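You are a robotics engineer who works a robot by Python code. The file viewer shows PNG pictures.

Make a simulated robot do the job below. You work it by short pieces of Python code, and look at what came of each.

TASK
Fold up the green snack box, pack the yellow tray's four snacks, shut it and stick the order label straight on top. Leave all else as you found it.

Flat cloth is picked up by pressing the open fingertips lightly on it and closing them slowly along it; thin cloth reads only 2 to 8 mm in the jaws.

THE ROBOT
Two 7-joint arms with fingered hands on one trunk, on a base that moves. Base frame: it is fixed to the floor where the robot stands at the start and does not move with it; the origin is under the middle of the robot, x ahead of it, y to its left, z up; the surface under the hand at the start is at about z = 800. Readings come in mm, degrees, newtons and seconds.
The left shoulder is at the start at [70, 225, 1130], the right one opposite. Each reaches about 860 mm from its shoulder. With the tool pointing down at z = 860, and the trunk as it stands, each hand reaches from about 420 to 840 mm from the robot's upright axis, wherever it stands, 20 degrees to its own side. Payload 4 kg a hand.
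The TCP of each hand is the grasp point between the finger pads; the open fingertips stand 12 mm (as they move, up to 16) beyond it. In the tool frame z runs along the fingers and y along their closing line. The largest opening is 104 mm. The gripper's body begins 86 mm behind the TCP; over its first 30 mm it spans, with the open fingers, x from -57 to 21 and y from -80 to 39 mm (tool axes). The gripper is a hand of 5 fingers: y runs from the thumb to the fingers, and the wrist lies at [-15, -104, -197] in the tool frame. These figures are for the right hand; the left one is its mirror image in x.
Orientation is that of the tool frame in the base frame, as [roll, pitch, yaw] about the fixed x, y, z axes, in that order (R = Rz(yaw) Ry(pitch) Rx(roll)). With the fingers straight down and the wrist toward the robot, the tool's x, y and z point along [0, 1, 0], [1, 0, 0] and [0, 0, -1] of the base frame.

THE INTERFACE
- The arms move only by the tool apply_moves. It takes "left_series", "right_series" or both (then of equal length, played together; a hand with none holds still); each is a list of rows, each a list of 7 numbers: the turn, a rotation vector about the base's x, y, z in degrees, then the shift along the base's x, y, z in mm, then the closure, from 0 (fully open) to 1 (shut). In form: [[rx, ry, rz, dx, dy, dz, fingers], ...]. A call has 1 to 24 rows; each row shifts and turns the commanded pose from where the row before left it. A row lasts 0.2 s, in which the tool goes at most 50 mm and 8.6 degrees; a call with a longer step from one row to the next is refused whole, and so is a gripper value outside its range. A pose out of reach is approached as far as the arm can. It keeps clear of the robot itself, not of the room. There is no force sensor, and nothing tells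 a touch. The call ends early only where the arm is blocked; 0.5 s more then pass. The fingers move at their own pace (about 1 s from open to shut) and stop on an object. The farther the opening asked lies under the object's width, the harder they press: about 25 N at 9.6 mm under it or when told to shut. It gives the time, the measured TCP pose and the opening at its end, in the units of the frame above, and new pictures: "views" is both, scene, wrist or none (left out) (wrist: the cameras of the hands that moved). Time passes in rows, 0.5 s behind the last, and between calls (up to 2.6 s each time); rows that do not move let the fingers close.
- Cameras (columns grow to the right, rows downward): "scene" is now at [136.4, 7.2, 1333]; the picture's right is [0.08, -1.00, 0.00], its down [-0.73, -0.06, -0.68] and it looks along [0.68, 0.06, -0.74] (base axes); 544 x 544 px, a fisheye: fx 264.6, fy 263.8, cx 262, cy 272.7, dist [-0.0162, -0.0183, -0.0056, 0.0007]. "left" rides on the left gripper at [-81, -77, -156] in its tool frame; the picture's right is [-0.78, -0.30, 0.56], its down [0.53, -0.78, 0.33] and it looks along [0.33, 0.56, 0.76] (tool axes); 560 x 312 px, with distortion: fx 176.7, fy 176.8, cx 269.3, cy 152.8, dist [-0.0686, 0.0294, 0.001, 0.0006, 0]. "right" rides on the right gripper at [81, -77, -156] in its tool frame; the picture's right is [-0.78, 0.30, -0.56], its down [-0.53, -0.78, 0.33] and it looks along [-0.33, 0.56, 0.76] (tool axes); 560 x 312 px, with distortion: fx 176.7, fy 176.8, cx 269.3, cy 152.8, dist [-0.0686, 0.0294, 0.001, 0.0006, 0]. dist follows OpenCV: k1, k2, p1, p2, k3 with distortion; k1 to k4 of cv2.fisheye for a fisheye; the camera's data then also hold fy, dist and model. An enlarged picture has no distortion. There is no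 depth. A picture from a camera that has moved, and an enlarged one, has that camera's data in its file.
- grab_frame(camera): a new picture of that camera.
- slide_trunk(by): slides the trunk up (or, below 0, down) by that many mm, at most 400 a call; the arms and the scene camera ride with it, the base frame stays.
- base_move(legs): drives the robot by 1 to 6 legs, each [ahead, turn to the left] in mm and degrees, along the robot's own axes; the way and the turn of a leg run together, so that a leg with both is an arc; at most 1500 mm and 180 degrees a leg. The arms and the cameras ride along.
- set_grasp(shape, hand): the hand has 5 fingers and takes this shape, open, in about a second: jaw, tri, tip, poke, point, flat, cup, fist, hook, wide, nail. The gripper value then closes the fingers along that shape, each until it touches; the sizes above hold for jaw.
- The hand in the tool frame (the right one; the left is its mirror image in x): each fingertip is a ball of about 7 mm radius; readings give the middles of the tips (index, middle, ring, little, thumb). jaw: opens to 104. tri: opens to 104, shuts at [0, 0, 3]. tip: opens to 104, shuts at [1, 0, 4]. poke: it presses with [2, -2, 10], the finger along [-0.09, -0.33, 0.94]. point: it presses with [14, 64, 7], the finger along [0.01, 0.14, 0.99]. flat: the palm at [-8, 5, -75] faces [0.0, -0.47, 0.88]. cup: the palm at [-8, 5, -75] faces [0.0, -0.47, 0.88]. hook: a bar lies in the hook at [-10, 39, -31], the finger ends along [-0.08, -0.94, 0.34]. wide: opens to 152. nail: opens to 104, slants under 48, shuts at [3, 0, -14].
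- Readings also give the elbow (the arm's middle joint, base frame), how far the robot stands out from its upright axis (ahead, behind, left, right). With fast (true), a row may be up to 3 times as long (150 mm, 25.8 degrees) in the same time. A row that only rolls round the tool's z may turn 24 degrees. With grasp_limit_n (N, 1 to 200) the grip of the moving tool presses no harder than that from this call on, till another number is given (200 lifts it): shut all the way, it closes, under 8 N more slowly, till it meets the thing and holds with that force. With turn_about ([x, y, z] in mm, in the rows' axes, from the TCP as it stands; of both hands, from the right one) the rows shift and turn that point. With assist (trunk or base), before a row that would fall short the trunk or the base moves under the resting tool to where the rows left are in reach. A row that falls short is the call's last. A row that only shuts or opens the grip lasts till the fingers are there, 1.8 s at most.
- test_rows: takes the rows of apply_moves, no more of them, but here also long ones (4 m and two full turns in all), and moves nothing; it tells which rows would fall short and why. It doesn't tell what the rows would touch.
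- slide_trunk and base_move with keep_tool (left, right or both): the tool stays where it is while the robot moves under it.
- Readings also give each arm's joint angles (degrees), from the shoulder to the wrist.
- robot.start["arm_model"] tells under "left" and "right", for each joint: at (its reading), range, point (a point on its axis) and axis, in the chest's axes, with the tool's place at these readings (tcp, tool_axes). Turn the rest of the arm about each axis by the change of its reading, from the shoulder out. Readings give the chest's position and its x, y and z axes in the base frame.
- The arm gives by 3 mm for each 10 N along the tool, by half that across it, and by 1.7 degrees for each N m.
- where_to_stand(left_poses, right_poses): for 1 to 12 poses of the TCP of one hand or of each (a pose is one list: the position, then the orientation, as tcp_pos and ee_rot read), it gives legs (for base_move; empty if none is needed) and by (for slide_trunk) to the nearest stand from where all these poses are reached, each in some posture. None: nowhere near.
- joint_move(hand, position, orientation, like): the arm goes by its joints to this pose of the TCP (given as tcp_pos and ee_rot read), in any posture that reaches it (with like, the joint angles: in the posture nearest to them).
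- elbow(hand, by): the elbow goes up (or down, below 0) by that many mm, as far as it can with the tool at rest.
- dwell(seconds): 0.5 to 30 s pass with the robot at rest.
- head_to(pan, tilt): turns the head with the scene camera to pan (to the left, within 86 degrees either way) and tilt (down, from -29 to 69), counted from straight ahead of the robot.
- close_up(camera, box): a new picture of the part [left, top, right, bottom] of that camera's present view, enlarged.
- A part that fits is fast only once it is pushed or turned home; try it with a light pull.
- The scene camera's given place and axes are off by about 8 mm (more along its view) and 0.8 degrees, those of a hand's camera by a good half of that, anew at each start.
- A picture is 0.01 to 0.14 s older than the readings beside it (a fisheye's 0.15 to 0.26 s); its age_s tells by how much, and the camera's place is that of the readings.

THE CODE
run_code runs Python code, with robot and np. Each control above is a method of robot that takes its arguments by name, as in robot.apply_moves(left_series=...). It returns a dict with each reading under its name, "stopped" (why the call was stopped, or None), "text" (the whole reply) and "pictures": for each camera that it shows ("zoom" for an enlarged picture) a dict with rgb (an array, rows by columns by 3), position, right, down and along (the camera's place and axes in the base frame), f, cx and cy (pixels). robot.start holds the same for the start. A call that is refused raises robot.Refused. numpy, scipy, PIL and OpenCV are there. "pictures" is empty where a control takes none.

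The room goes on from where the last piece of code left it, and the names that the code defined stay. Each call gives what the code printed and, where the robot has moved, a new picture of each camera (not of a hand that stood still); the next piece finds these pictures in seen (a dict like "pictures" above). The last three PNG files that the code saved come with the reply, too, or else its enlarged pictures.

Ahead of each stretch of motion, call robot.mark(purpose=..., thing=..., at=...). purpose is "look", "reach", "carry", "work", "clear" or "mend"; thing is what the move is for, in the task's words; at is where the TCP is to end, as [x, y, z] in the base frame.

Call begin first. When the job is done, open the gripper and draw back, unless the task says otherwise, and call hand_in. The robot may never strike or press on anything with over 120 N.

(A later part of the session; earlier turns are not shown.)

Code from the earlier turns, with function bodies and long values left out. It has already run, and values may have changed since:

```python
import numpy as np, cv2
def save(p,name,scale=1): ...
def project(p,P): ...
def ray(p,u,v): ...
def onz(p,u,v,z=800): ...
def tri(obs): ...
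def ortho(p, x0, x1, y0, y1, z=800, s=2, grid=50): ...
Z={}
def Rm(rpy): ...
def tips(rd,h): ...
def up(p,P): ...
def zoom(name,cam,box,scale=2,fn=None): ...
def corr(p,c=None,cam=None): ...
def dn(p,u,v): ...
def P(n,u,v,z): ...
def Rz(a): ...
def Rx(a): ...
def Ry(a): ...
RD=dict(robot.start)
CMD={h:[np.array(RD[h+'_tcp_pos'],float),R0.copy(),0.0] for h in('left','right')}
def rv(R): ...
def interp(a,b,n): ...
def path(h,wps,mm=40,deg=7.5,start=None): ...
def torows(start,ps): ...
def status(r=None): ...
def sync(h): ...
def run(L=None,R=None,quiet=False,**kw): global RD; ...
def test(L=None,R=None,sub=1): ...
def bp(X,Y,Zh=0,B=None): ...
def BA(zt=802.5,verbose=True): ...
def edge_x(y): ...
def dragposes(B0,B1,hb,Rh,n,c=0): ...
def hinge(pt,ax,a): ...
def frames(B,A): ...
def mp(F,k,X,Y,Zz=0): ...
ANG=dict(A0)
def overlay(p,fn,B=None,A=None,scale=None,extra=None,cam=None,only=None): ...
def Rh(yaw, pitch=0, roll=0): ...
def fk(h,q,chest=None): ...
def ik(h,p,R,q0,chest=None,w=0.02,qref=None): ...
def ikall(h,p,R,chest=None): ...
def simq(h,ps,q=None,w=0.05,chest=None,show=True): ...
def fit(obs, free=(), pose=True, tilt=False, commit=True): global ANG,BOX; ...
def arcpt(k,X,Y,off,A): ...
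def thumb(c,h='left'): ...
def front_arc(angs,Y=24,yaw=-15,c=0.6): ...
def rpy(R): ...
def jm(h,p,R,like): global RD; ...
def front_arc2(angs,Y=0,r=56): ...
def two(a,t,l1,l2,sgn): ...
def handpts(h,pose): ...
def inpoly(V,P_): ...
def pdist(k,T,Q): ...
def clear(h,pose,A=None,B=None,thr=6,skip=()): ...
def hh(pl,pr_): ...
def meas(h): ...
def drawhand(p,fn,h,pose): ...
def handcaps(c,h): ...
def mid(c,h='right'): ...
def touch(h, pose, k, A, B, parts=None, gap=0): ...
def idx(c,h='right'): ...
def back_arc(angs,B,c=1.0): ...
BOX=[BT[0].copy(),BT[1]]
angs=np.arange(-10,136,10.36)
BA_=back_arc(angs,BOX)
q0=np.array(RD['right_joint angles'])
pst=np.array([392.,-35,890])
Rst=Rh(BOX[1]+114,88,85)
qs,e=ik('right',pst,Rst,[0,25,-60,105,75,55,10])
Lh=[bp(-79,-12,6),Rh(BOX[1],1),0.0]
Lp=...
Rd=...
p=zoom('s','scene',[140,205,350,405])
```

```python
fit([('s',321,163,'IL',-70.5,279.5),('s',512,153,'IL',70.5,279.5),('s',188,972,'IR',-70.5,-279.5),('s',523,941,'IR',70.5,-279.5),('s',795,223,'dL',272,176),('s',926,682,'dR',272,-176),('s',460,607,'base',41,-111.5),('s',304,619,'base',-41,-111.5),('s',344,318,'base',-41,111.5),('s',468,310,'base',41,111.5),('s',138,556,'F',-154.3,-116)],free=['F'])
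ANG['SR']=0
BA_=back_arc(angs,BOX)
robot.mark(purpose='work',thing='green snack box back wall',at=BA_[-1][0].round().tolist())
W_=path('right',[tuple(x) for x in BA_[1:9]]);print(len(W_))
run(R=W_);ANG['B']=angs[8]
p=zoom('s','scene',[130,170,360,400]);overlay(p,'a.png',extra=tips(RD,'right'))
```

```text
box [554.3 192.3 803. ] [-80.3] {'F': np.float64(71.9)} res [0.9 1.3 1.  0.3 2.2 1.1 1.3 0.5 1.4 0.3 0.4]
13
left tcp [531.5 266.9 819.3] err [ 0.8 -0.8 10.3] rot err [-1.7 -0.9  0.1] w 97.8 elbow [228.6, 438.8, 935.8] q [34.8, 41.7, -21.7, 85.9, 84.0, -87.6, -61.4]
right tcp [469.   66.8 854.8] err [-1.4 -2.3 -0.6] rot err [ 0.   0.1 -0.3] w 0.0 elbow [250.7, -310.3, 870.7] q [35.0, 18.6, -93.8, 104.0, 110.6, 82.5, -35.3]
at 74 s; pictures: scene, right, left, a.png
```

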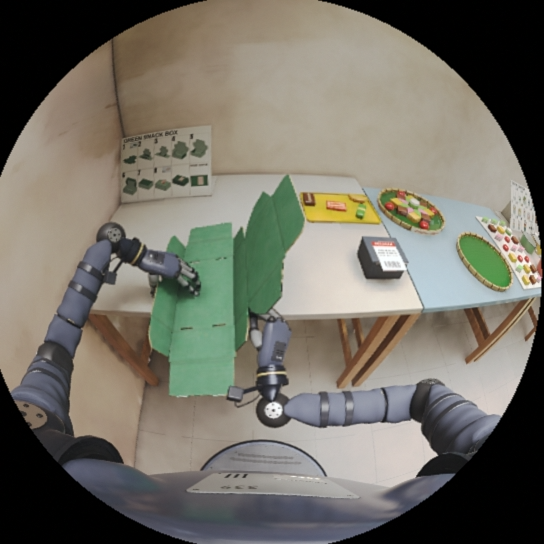

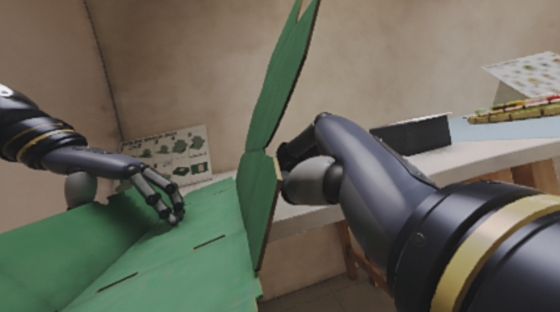

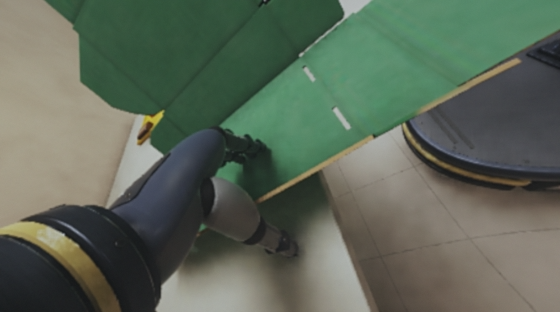

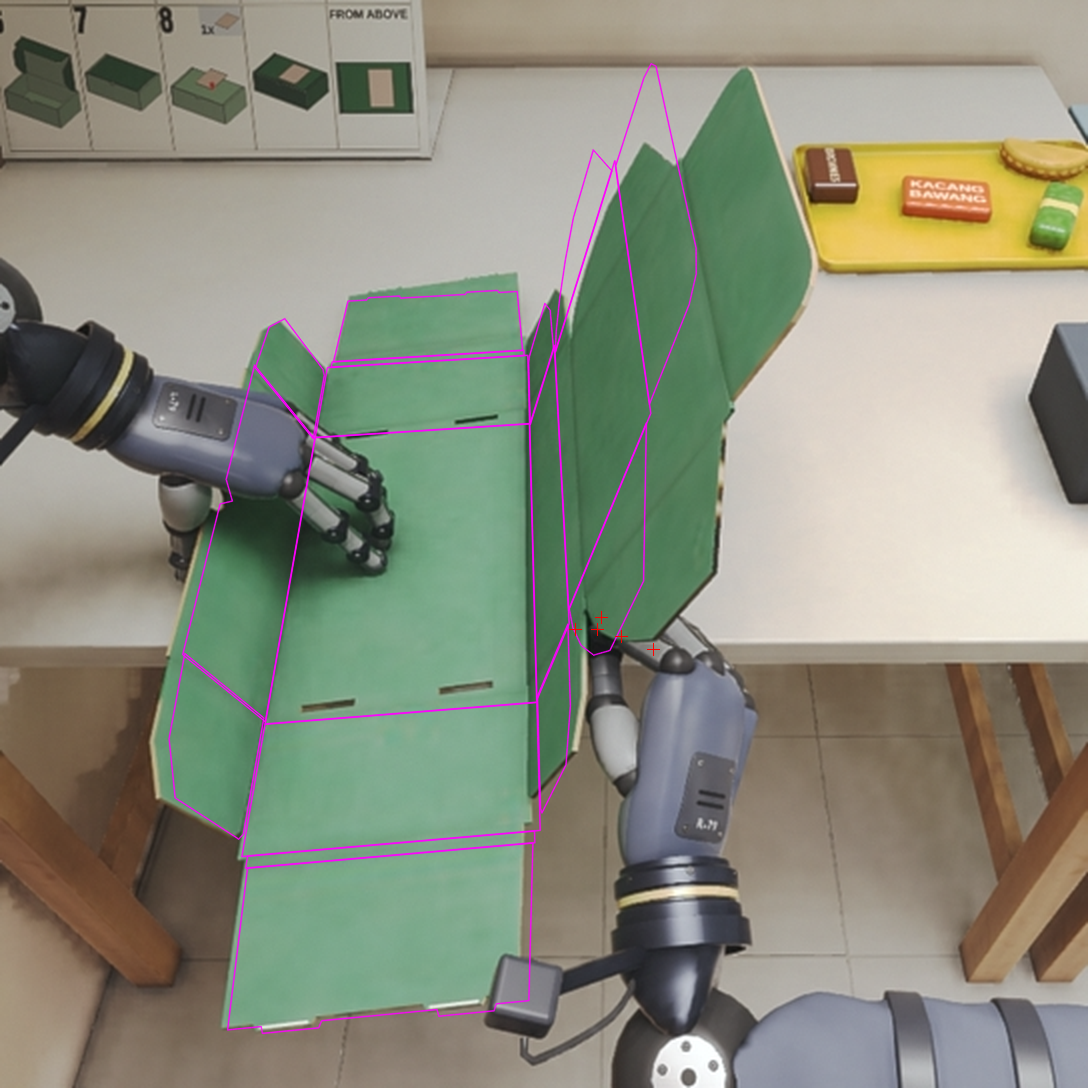

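```python
W_=path('right',[tuple(x) for x in BA_[9:14]]);print(len(W_))
run(R=W_);ANG['B']=angs[13]
p=zoom('s','scene',[110,170,340,400]);overlay(p,'a.png',extra=tips(RD,'right'))
p=zoom('r','right',[0,40,340,312]);overlay(p,'b.png')
print(RD['right_fingertips'])
```

```text
7
left tcp [531.6 267.5 813.3] err [ 0.9 -0.2  4.3] rot err [-0.1  0.1  0.1] w 97.8 elbow [232.3, 439.3, 932.9] q [35.4, 41.5, -22.8, 85.5, 82.8, -88.2, -60.7]
right tcp [460.8 117.5 861.2] err [-0.5 -1.8  2.1] rot err [-0.1 -0.3  0.2] w 0.0 elbow [295.3, -289.7, 895.5] q [44.9, 14.6, -96.2, 111.4, 132.5, 78.3, -78.1]
[[5.9, -2.8, 0.9], [-10.8, 0.8, 2.5], [-27.3, 2.5, 0.0], [-43.1, 6.1, -12.0], [-0.7, 11.6, -4.7]]
at 80 s; pictures: scene, right, left, a.png, b.png
```

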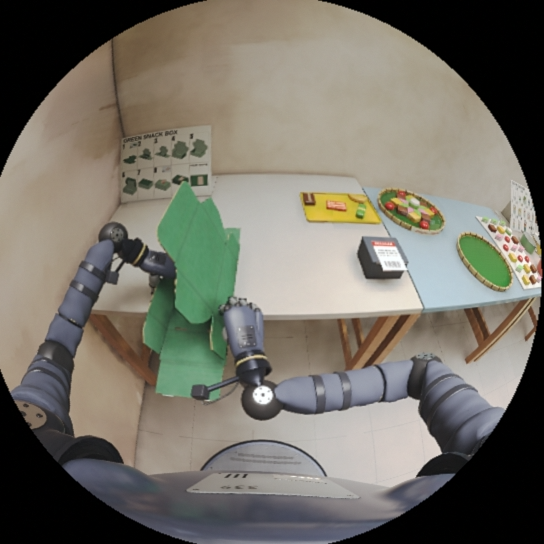

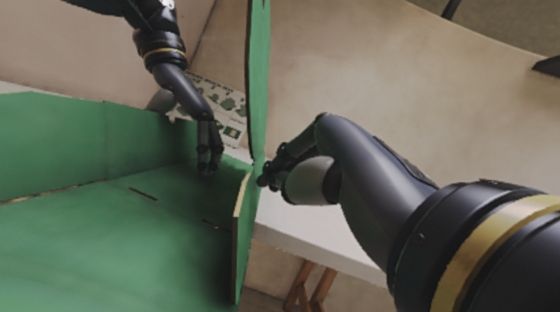

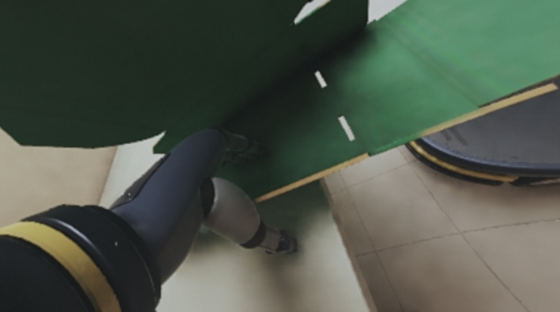

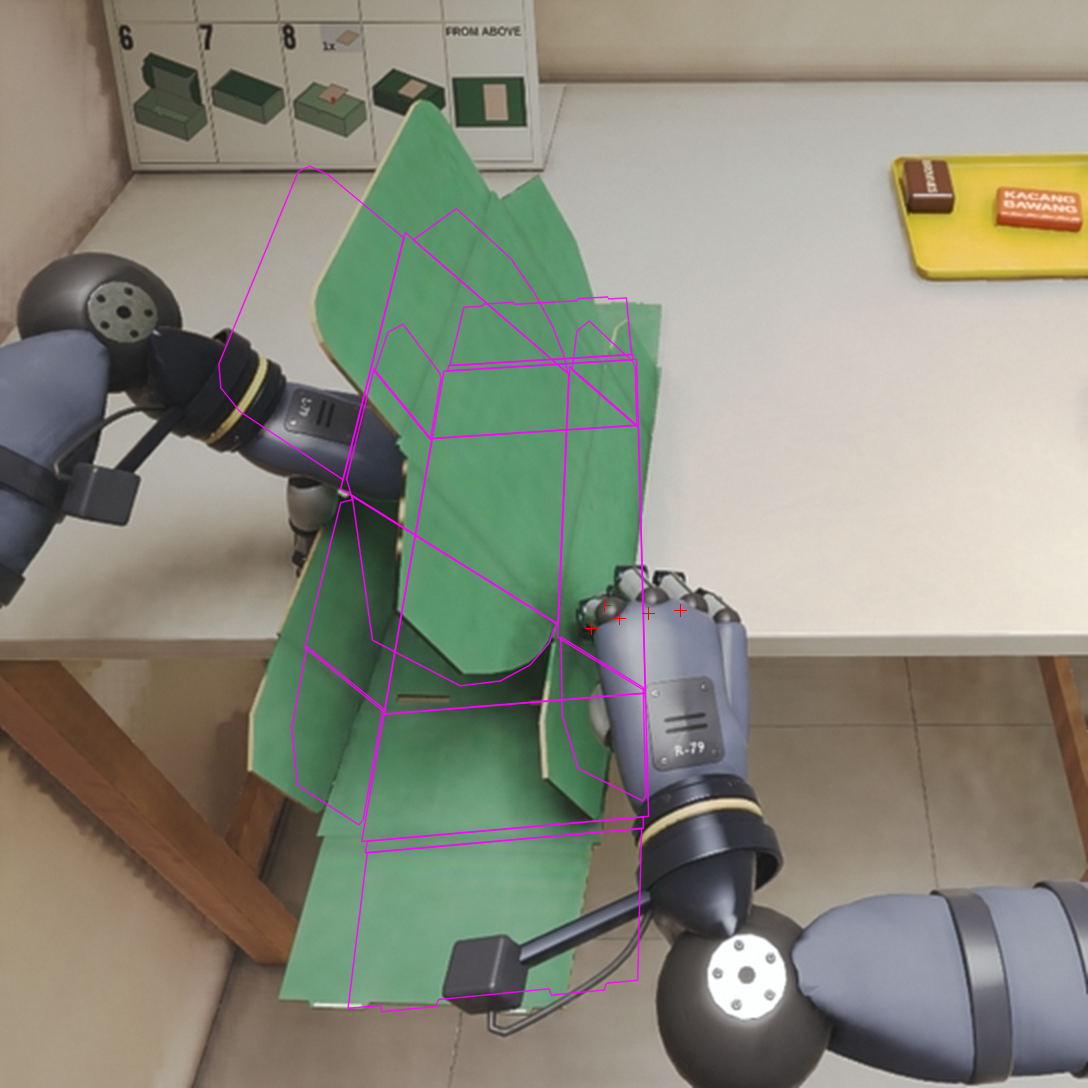

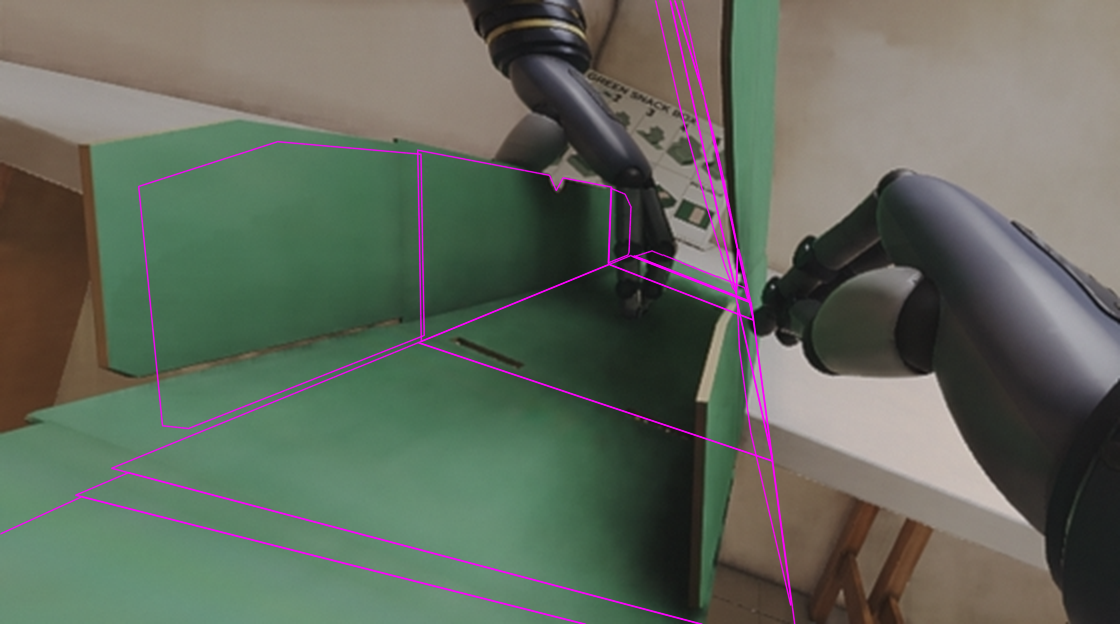

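```python
BOX[1]=-87;ANG['B']=117
fit([('s',661,305,'IL',70.5,279.5),('s',279,997,'IR',-70.5,-279.5),('s',423,698,'base',-41,-111.5),('s',278,634,'F',-154.3,-116),('s',248,769,'eFR',-136,-188),('s',545,777,'eBR',136,-188),('s',593,817,'eBR',83,-188),('s',541,179,'dL',272,176),('s',397,609,'dR',272,-176),('s',464,672,'dR',220,-176),('s',494,194,'lid',304.5,107.5),('r',488,353,'base',-41,-111.5),('r',396,139,'F',-154.3,-116),('r',84,145,'eFR',-136,-188),('r',702,403,'eBR',136,-188),('r',26,416,'SR',-78,-195.5)],free=['F','B','lid','eBR','tuck'])
overlay(Z['s'],'a.png',extra=tips(RD,'right'));overlay(Z['r'],'b.png')
print((tips(RD,'right')-BOX[0])@Rz(BOX[1]));print((tips(RD,'left')-BOX[0])@Rz(BOX[1]))
```

```text
box [551.4 194.4 803. ] [-87.2] {'F': np.float64(71.4), 'B': np.float64(111.0), 'lid': np.float64(-0.4), 'eBR': np.float64(1.8), 'tuck': np.float64(0.0)} res [0.4 1.4 0.9 0.4 2.5 1.5 3.  1.2 2.  1.5 0.8 1.1 0.9 0.8 1.4 6.5]
[[ 66.65734651 -97.0438913   56.76322829]
 [ 81.49011671 -88.59370492  55.03311894]
 [ 97.69969498 -84.35486015  54.21350475]
 [116.77660882 -86.06312008  60.51851912]
 [ 74.63395618 -90.23950926  69.89159769]]
[[ -17.35121574  -14.37519769    8.09155044]
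 [ -15.48088207    3.94095731    7.34300659]
 [ -18.39798625   18.18508772   11.29967841]
 [ -23.22901816   34.01217069   30.02358227]
 [-133.41489014  -24.86621969    8.04748706]]
at 80 s; pictures: a.png, b.png
```

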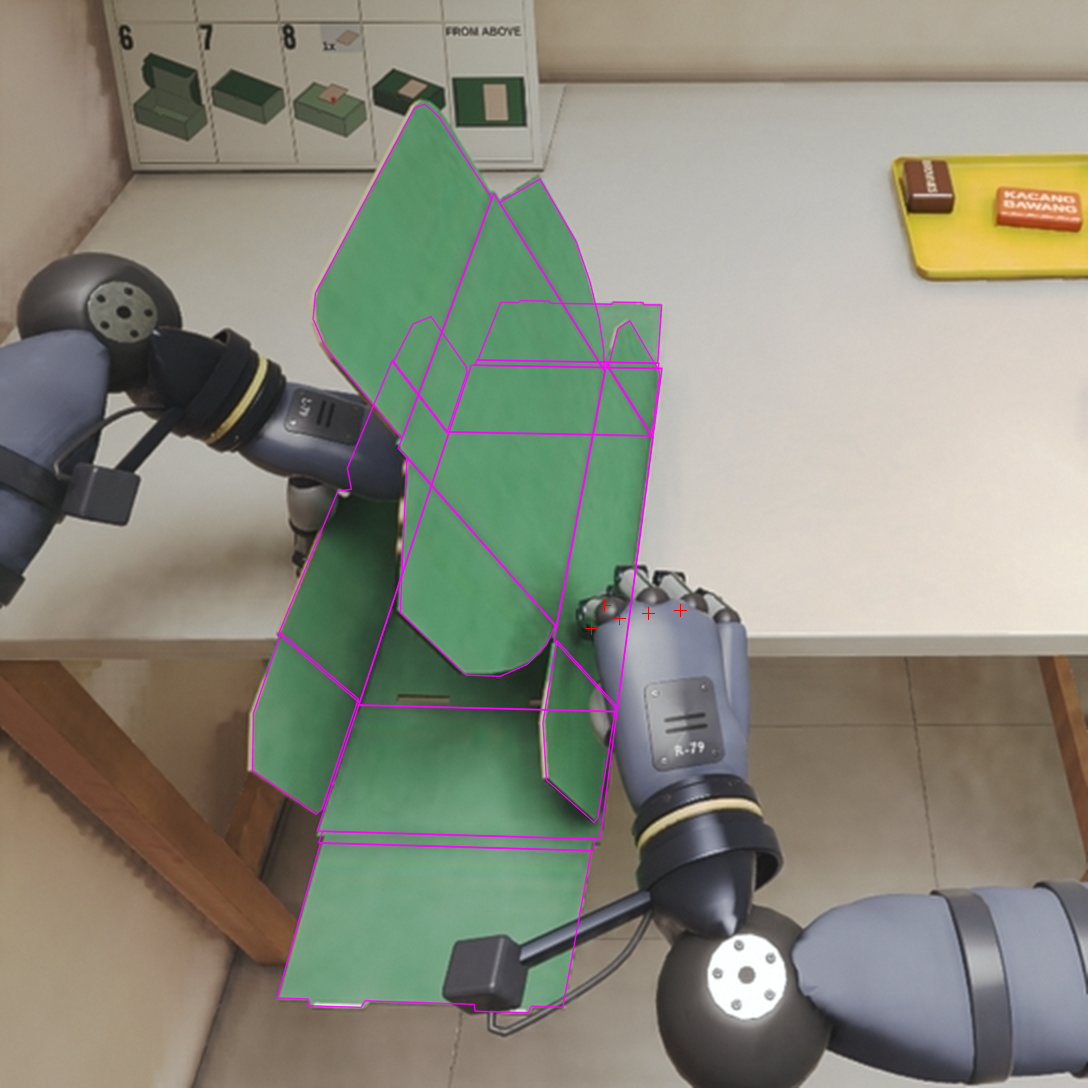

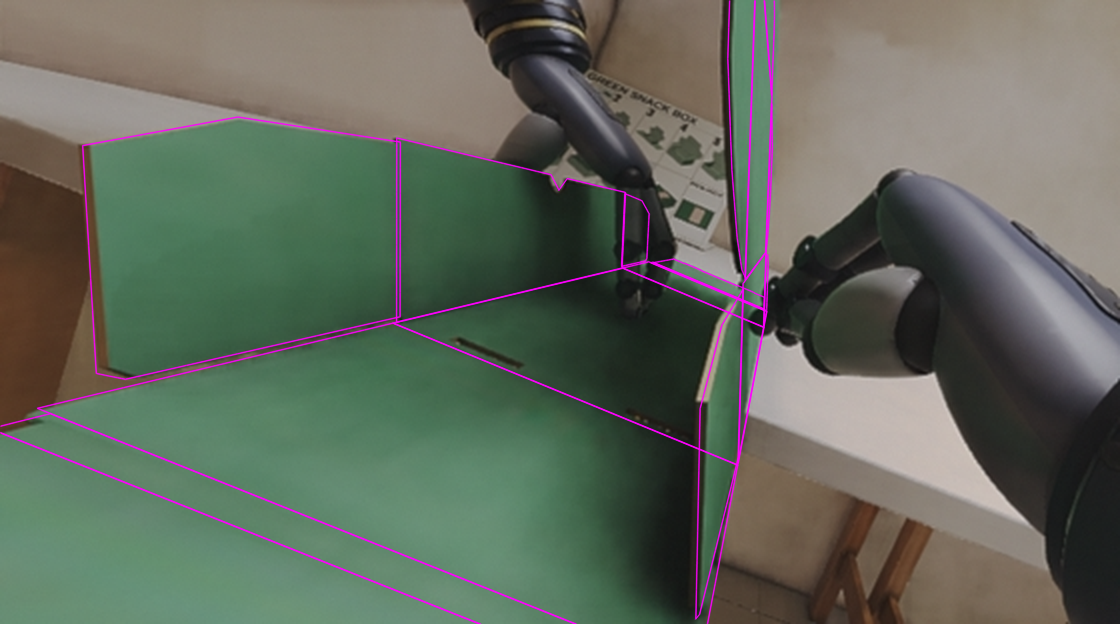

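```python
def pushpose(h,k,X,Y,A,R,c,tip='m',gap=0,ks=None,parts='imrl'):
    a=dict(ANG);a.update(A);t=mp(frames(BOX,a),k,X,Y,-9)
    loc={'m':mid(c,h),'i':idx(c,h),'t':thumb(c)}[tip]
    return touch(h,[t-R@loc,R,c],ks or k,A,BOX,parts=parts,gap=gap)
seq=[(111,-80,Rh(36,52,8),0.9),(112,-55,Rh(42,48,4),0.9),(114,-30,Rh(47,44,0),0.9),(121,-15,Rh(48,42,0),0.9),(128,-10,Rh(48,40,0),0.9),(134,-10,Rh(48,40,0),0.9)]
PS=[pushpose('right','B',148,Y,{'B':a},R,c,'i') for a,Y,R,c in seq]
for s_,x in zip(seq,PS): print(s_[0],x[0].round(),clear('right',x,{'B':s_[0]},thr=6),'||',hh(meas('left'),x),'||',clear('left',meas('left'),{'B':s_[0]},thr=10,skip=('base','F')))
_=simq('right',PS);test(R=path('right',[tuple(x) for x in PS]))
```

```text
111 [468. 120. 863.] B:i3(out)-0,t2(out)3 | lid:i3(out)3 || m1-i3 95 || TABLE:t2 2
112 [495. 121. 864.] B:i3(out)0 | lid:i3(out)3 || m1-i3 77 || TABLE:t2 2
114 [521. 123. 865.] B:i3(out)0 | lid:i3(out)3 || m1-i3 63 || TABLE:t2 2
121 [536. 132. 862.] B:i3(out)-0 | lid:i3(out)3 || m1-i3 50 || TABLE:t2 2
128 [540. 139. 858.] B:i3(out)-0,t2(out)5 | lid:i3(out)3 || m1-i3 41 || TABLE:t2 2
134 [540. 146. 854.] B:i3(out)-0,t2(out)2 | lid:i3(out)3 || m1-i3 35 || TABLE:t2 2
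0 [ 52.  20. -98. 114. 139.  67. -81.] 0.0 [ 317. -318.  933.]
1 [ 60.  23. -99. 111. 147.  53. -81.] 0.0 [ 336. -336.  971.]
2 [  67.   24. -100.  106.  153.   39.  -82.] 0.0 [ 353. -342. 1008.]
3 [  70.   22. -101.  102.  157.   36.  -82.] 0.0 [ 362. -331. 1019.]
4 [  72.   20. -102.  100.  161.   36.  -83.] 0.0 [ 368. -320. 1027.]
5 [  71.   19. -102.   99.  161.   36.  -83.] 0.0 [ 369. -314. 1023.]
every row is in reach
right fingertips at the last pose, as now bent (base frame): [[535.0, 148.0, 852.0], [550.0, 140.0, 853.0], [562.0, 129.0, 857.0], [570.0, 115.0, 868.0], [545.0, 150.0, 866.0]]
at 83 s; pictures: scene
```

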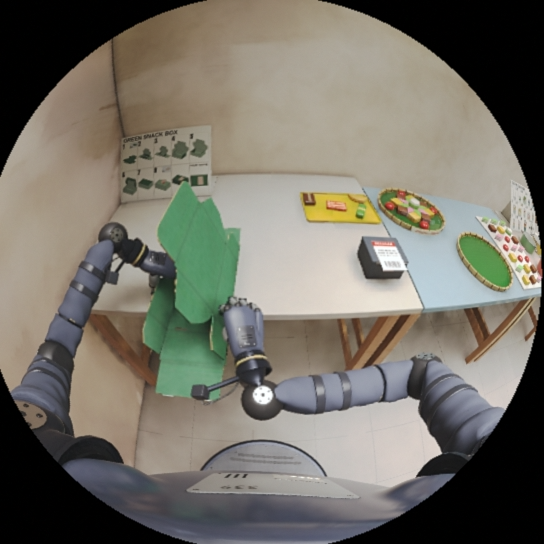

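```python
robot.mark(purpose='work',thing='green snack box back wall',at=PS[-1][0].round().tolist())
run(R=path('right',[tuple(x)+(16,) for x in PS[:3]]+[tuple(x)+(9,) for x in PS[3:]]));ANG['B']=128
p=zoom('s','scene',[110,170,340,400]);overlay(p,'a.png',extra=tips(RD,'right'))
print(RD['right_fingertips']);print((tips(RD,'right')-BOX[0])@Rz(BOX[1]))
```

```text
left tcp [531.3 267.1 813. ] err [ 0.6 -0.6  4. ] rot err [-0.3 -0.2  0.1] w 93.0 elbow [231.6, 441.0, 937.3] q [35.3, 41.5, -22.7, 85.8, 82.9, -88.1, -60.6]
right tcp [539.8 145.9 855.4] err [-0.   0.3  1.1] rot err [-0. -0. -0.] w 5.0 elbow [368.8, -312.1, 1021.1] q [70.9, 19.2, -101.8, 99.8, 161.6, 36.0, -84.0]
[[6.2, -3.5, -1.5], [-10.9, 4.2, 0.1], [-27.1, 11.4, -0.1], [-43.0, 14.2, -11.5], [-1.7, 9.9, -4.9]]
[[ 46.10211898 -20.86731693  51.29931003]
 [ 53.229526    -3.84987202  55.02310352]
 [ 60.8162021   11.44397349  59.80438319]
 [ 75.69450931  19.07993794  70.33709515]
 [ 45.93133112  -9.56866935  62.51721511]]
at 87 s; pictures: scene, right, a.png
```

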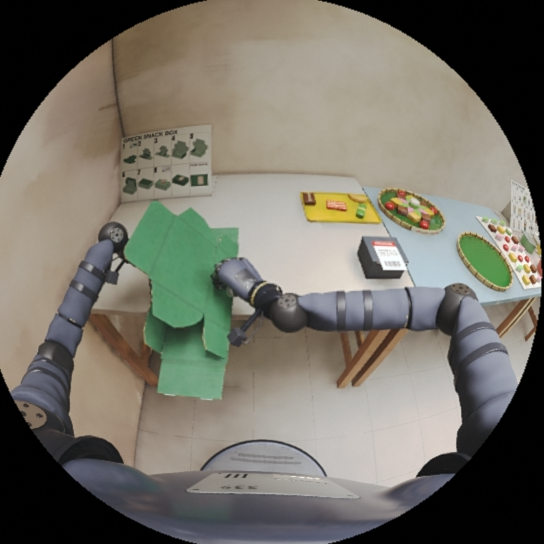

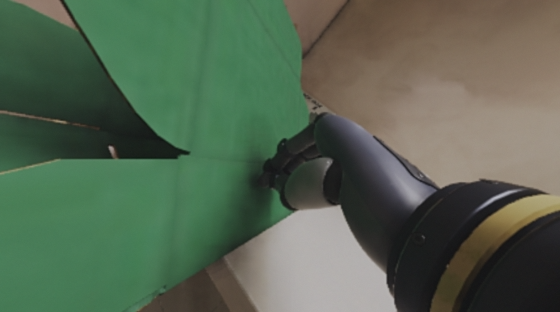

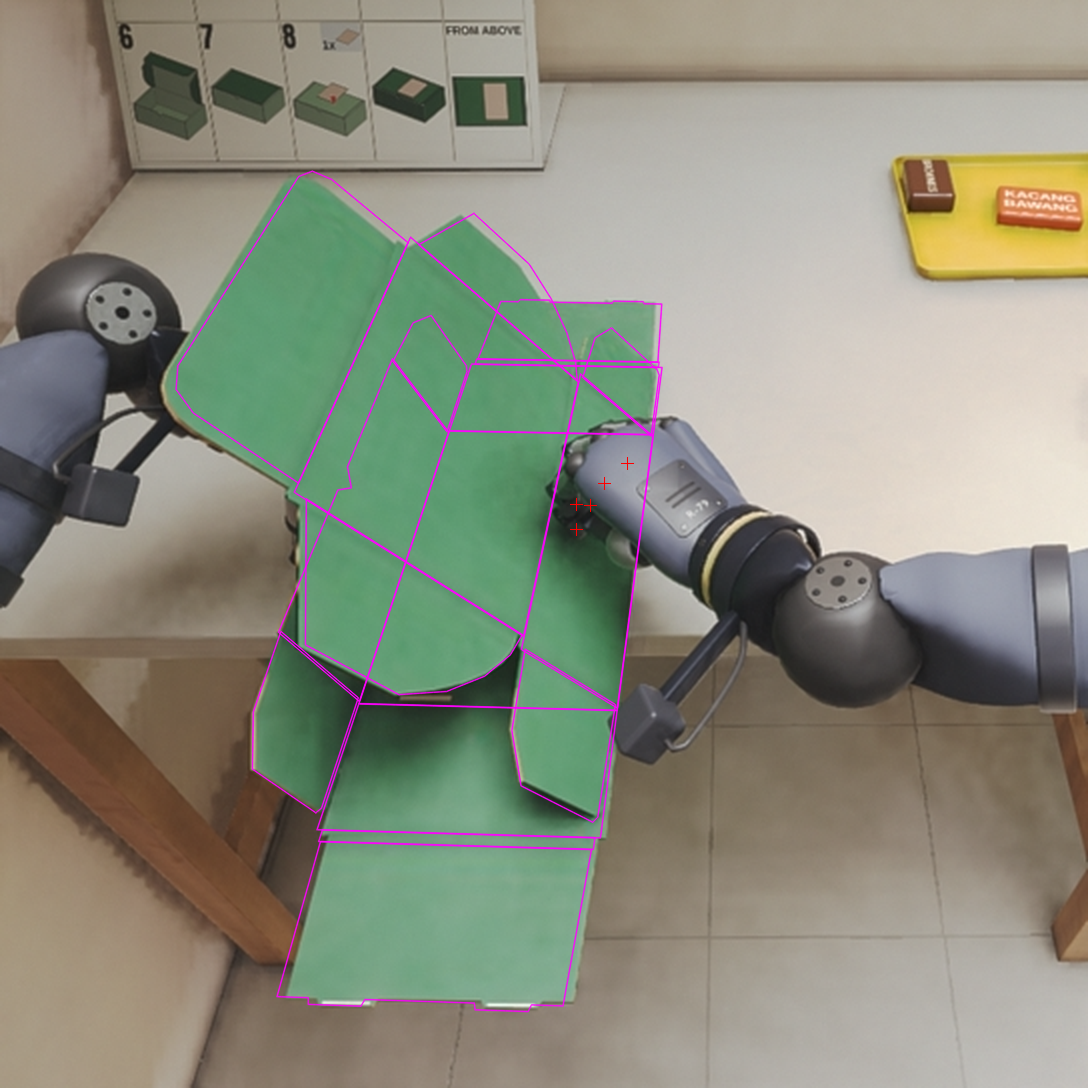

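```python
q=CMD['right'][0]+Rz(BOX[1])@np.array([-7,0,-9.5])
run(R=path('right',[(q,None,None,4)]));ANG['B']=136
p=zoom('s','scene',[110,170,340,400]);overlay(p,'a.png',extra=tips(RD,'right'))
print(RD['right_fingertips']);print((tips(RD,'right')-BOX[0])@Rz(BOX[1]))
```

```text
left tcp [531.2 267.4 812.5] err [ 0.5 -0.3  3.5] rot err [-0.4 -0.2 -0. ] w 93.0 elbow [231.6, 441.0, 937.3] q [35.2, 41.5, -22.7, 85.7, 83.0, -88.0, -60.8]
right tcp [539.4 149.4 849.9] err [-0.1 -3.2  5.1] rot err [ 0.3 -0.1 -0. ] w 5.5 elbow [371.5, -308.3, 1014.4] q [69.8, 18.1, -101.6, 98.4, 160.3, 36.0, -83.6]
[[6.2, -3.5, -1.5], [-10.9, 4.2, 0.1], [-27.1, 11.4, -0.1], [-43.0, 14.2, -11.5], [-1.7, 9.9, -4.9]]
[[ 42.58135069 -21.09452295  45.79106101]
 [ 49.72726941  -4.08623839  49.52122214]
 [ 57.33766363  11.19586274  54.30236057]
 [ 72.26796526  18.80603084  64.78002419]
 [ 42.46616923  -9.82338319  57.03731113]]
at 91 s; pictures: scene, right, a.png
```

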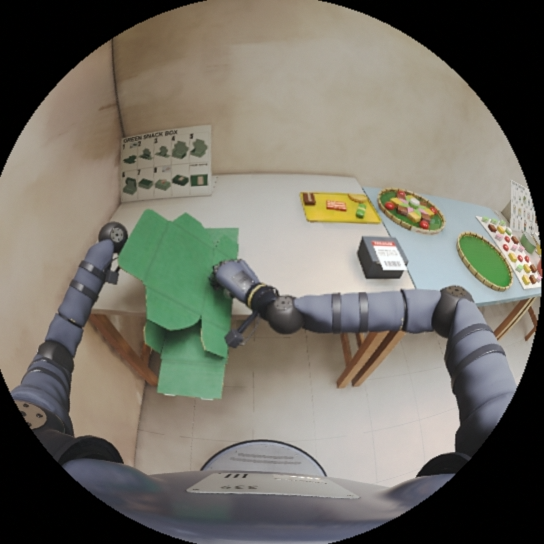

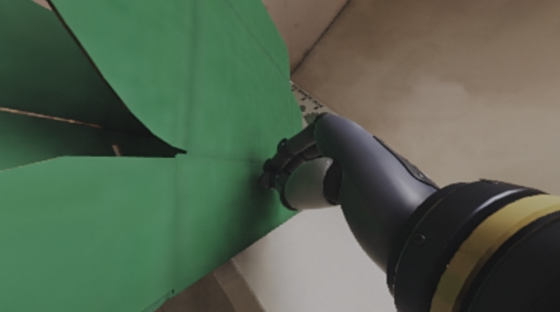

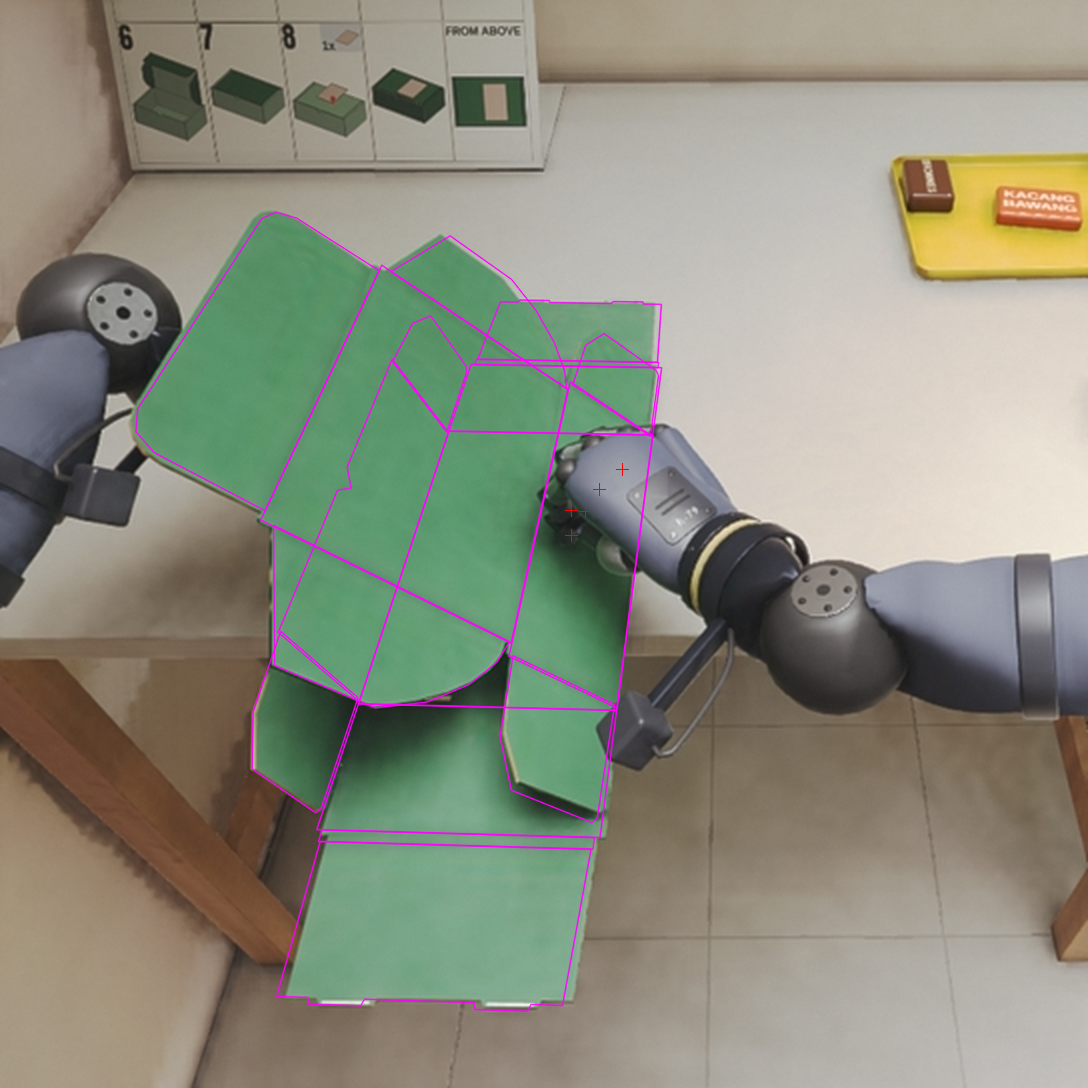

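```python
BOX=[np.array([551.6,193.8,803.]),-86.3];ANG.update(lid=0,eBR=0)
seq=[(125,-15,Rh(48,41,0),0.8),(112,-35,Rh(47,44,0),0.65),(98,-60,Rh(47,50,0),0.65),(85,-80,Rh(48,56,0),0.75),(72,-95,Rh(50,62,0),0.85),(58,-104,Rh(52,66,0),0.85)]
PS=[pushpose('right','B',146,Y,{'B':a},R,c,'i',ks=['B','lid','dR','eBR'],parts='imrlt') for a,Y,R,c in seq]
for s_,x in zip(seq,PS): print(s_[0],x[0].round(),clear('right',x,{'B':s_[0]},thr=6))
_=simq('right',PS);W_=path('right',[tuple(x)+(20,) for x in PS]);test(R=W_)
```

```text
125 [534. 131. 855.] B:i3(out)0,t2(out)6 | lid:i3(out)5
112 [511. 112. 854.] B:i3(out)-0 | lid:i3(out)4
98 [488.  95. 855.] B:i3(out)-0 | lid:i3(out)3,i2(out)5
85 [473.  82. 855.] B:i3(out)-0,i2(out)5 | lid:i3(out)2,i2(out)2
72 [462.  68. 853.] B:i3(out)1,i2(out)4 | lid:i2(out)-0,i3(out)1,i1(out)4 | dR:i2(out)1,i3(out)3,i1(out)3
58 [455.  50. 841.] B:i3(out)4,i2(out)5 | lid:i2(out)2,i3(out)3,m1(out)4,m2(out)5 | eBR:i3(out)6 | dR:i1(out)-0,i2(out)1,i3(out)2,m1(out)4
0 [  69.   22. -101.  102.  159.   36.  -83.] 0.0 [ 361. -330. 1016.]
1 [  65.   26. -100.  108.  151.   39.  -82.] 0.0 [ 343. -353.  998.]
2 [ 58.  30. -98. 112. 136.  40. -76.] 0.0 [ 317. -376.  972.]
3 [ 53.  33. -98. 112. 121.  40. -67.] 0.0 [ 296. -392.  956.]
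4 [ 51.  36. -99. 111. 103.  42. -53.] 0.1 [ 284. -404.  953.]
5 [  51.   38. -103.  107.   90.   46.  -41.] 0.0 [ 278. -413.  955.]
every row is in reach
right fingertips at the last pose, as now bent (base frame): [[449.0, 52.0, 839.0], [465.0, 44.0, 845.0], [479.0, 37.0, 852.0], [486.0, 19.0, 859.0], [456.0, 49.0, 852.0]]
at 94 s; pictures: scene
```

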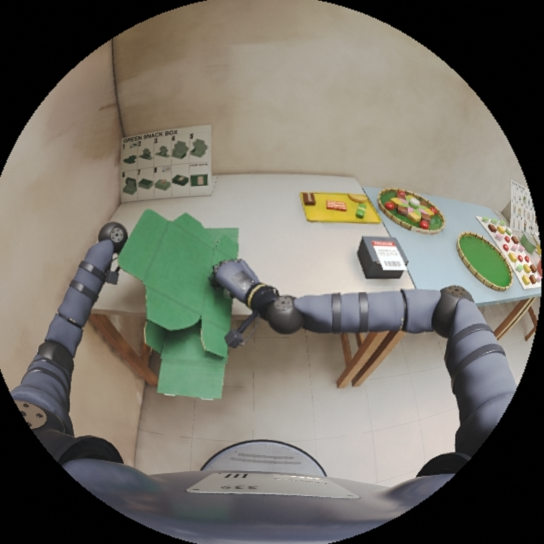

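```python
robot.mark(purpose='clear',thing='green snack box back wall',at=PS[-1][0].round().tolist())
run(R=W_);ANG['B']=66
p=zoom('s','scene',[130,160,370,400]);overlay(p,'a.png',extra=tips(RD,'right'))
p=zoom('r','right',[0,40,340,312]);overlay(p,'b.png')
print(RD['right_fingertips'])
```

```text
left tcp [531.6 267.2 812.3] err [ 0.9 -0.5  3.3] rot err [-0.3 -0.2  0.1] w 92.1 elbow [231.6, 441.0, 937.3] q [35.2, 41.5, -22.7, 85.8, 82.9, -88.0, -60.6]
right tcp [453.8  50.2 841.6] err [-1.2  0.5  1. ] rot err [-0.1 -0.   0.1] w 14.3 elbow [260.1, -417.3, 938.8] q [45.3, 38.9, -95.9, 108.1, 86.4, 41.0, -40.8]
[[6.2, 15.1, 4.0], [-11.3, 14.3, 3.7], [-26.6, 16.4, 0.6], [-42.7, 18.2, -12.2], [0.2, -16.8, 3.2]]
at 100 s; pictures: scene, right, a.png, b.png
```

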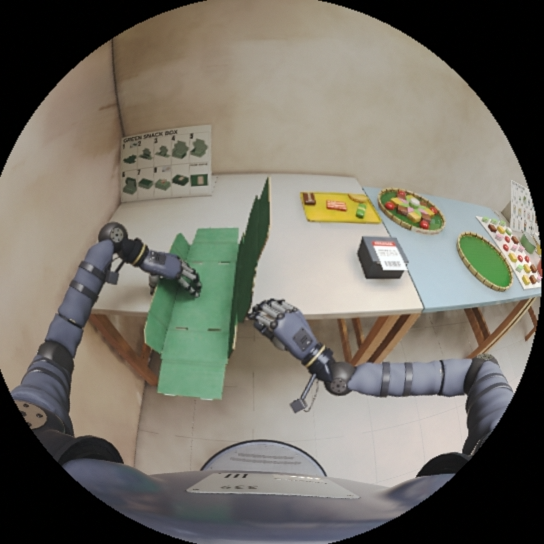

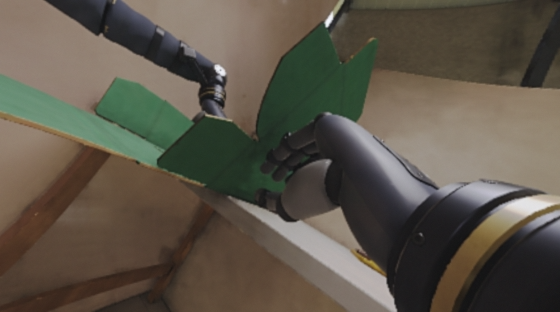

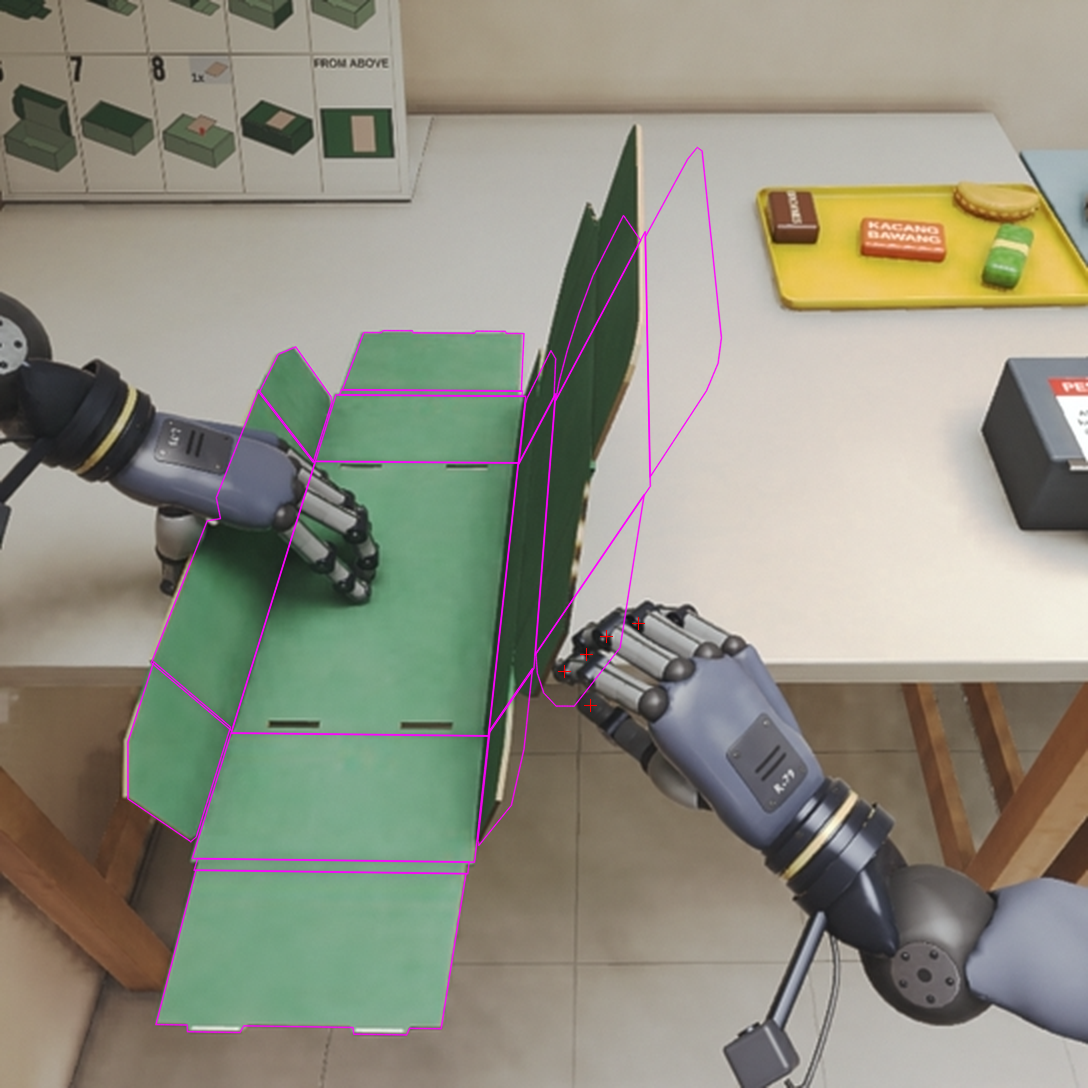

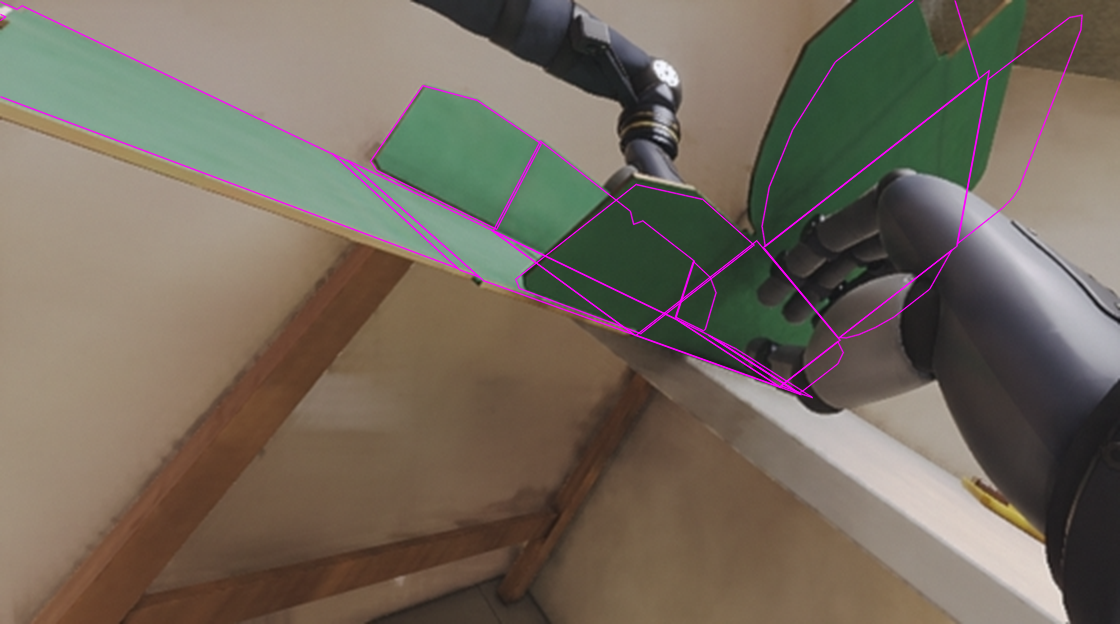

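```python
fit([('s',500,800,'eBR',136,-188),('s',592,463,'lid',304.5,-107.5),('s',590,203,'dL',272,176),('s',426,725,'base',41,-111.5),('s',294,724,'base',-41,-111.5),('s',361,465,'base',-41,111.5),('s',466,466,'base',41,111.5),('s',156,1022,'IR',-70.5,-279.5),('s',442,1027,'IR',70.5,-279.5),('r',630,174,'eBR',136,-188),('r',804,45,'dR',220,-176),('r',751,229,'B',155.5,-116)],free=['B','lid'])
def ear_arc(h,ear,seq,c=0.88,r=44):
    wall=ear[1];sx=1 if wall=='B' else -1;sy=1 if ear[2]=='L' else -1;out=[]
    for e,w,psi,pit,l in seq:
        A={ear:e,wall:w};R=Rh(BOX[1]+psi,pit)
        out.append(pushpose(h,ear,sx*(78+r),sy*(114.5+l),A,R,c,'m',parts='imrlt'))
        print(e,out[-1][0].round(),clear(h,out[-1],A,thr=5))
    return out
seq=[(-14,76,138,62,46),(0,76,138,58,46),(22,82,132,55,46),(45,87,122,53,48),(68,85,112,52,52),(90,76,102,52,56),(112,69,94,52,62),(132,64,90,52,68)]
EP=ear_arc('right','eBR',seq,r=48)
_=simq('right',EP);W_=path('right',[tuple(x)+(20,) for x in EP]);test(R=W_)
print([clear('right',x,thr=3) for x in W_[:5]], hh(meas('left'),EP[-1]))
```

```text
box [552.4 194.3 803. ] [-86.2] {'B': np.float64(72.4), 'lid': np.float64(1.1)} res [0.8 2.5 0.9 1.2 0.5 0.9 1.6 0.3 0.8 0.6 1.6 2. ]
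-14 [393.  61. 831.] eBR:i2(out)0,i3(out)1
0 [385.  74. 836.] eBR:i2(out)-1,i3(out)-0
22 [380. 101. 842.] eBR:i3(out)0,i2(out)2
45 [384. 131. 844.] eBR:i3(out)0,m3(out)4,m2(out)4,i2(out)4
68 [398. 153. 847.] eBR:m3(out)-0,i3(out)0,m2(out)0,r3(out)2 | dR:l1(in)3,l2(in)4
90 [417. 158. 855.] eBR:r3(out)-0,m3(out)1,m2(out)3,r2(out)3
112 [439. 160. 862.] eBR:r3(out)0,l3(out)4,m3(out)4
132 [463. 156. 865.] eBR:r3(out)0,l3(out)0
0 [ 40.  39. -98. 116.  95.  42. -57.] 0.0 [ 240. -419.  924.]
1 [ 42.  38. -99. 120. 107.  42. -68.] 0.0 [ 249. -412.  924.]
2 [ 41.  30. -99. 122. 121.  51. -84.] 0.0 [ 261. -375.  906.]
3 [ 37.  20. -97. 119. 127.  65. -94.] 0.0 [ 259. -317.  875.]
4 [ 34.  10. -94. 113. 127.  75. -99.] 0.0 [ 251. -263.  856.]
5 [  32.    3.  -91.  107.  125.   83. -102.] 0.0 [ 244. -221.  849.]
6 [  32.   -3.  -88.  101.  124.   88. -103.] 0.0 [ 242. -190.  850.]
7 [  33.   -4.  -85.   97.  124.   89. -102.] 0.0 [ 247. -181.  854.]
every row is in reach
right fingertips at the last pose, as now bent (base frame): [[475.0, 162.0, 875.0], [475.0, 145.0, 874.0], [474.0, 129.0, 878.0], [467.0, 113.0, 887.0], [455.0, 155.0, 851.0]]
['', '', '', '', 'eBR:i2(out)-5,i3(out)-4'] i1-i3 72
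at 102 s; pictures: scene
```

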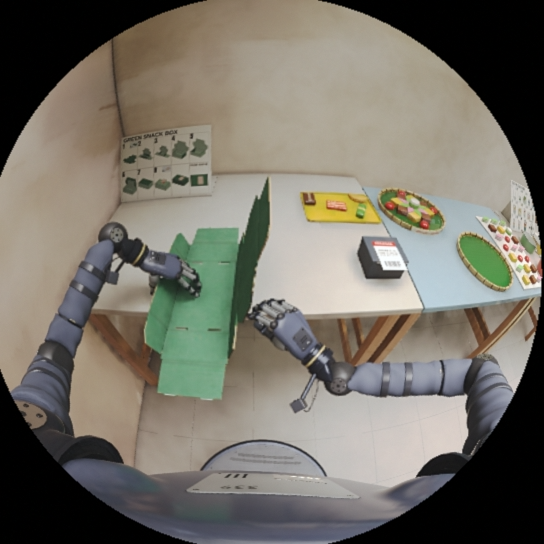

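```python
seq=[(-14,72,138,62,41),(0,72,138,58,41),(22,78,132,55,42),(45,83,122,53,45),(68,81,112,52,50),(90,72,102,52,56),(112,65,94,52,62),(132,60,90,52,68)]
EP=ear_arc('right','eBR',seq,r=45)
robot.mark(purpose='work',thing='green snack box ear',at=EP[-1][0].round().tolist())
run(R=path('right',[tuple(x)+(20,) for x in EP[:5]]));ANG.update(B=81,eBR=68)
p=zoom('s','scene',[160,240,320,400]);overlay(p,'a.png',extra=tips(RD,'right'))
p=zoom('r','right',[60,40,400,312]);overlay(p,'b.png')
```

```text
-14 [398.  60. 825.] eBR:i2(out)-0,i3(out)1
0 [390.  70. 830.] eBR:i2(out)0,i3(out)1
22 [384.  98. 839.] eBR:i3(out)0,i2(out)0,m2(out)4
45 [386. 126. 842.] eBR:i3(out)-0,i2(out)2,m2(out)3,m3(out)4
68 [399. 148. 846.] eBR:m2(out)-0,m3(out)0,i3(out)1,r3(out)2 | dR:l1(in)4,l2(in)5
90 [417. 155. 855.] eBR:r3(out)0,m3(out)1,m2(out)2,r2(out)3
112 [439. 156. 862.] eBR:r3(out)-0,l3(out)4,m3(out)4
132 [463. 152. 864.] eBR:r3(out)-0,l3(out)1
left tcp [531.6 267.2 812.2] err [ 0.9 -0.5  3.2] rot err [-0.4 -0.3  0.2] w 91.9 elbow [229.9, 439.4, 933.8] q [35.1, 41.4, -22.7, 85.7, 82.9, -87.8, -60.8]
right tcp [399.  145.8 845.8] err [-0.1 -1.7 -0.3] rot err [-0.2  0.2 -0. ] w 11.0 elbow [240.0, -273.0, 851.7] q [31.4, 11.4, -91.6, 113.7, 126.0, 72.3, -100.7]
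at 108 s; pictures: scene, right, a.png, b.png
```

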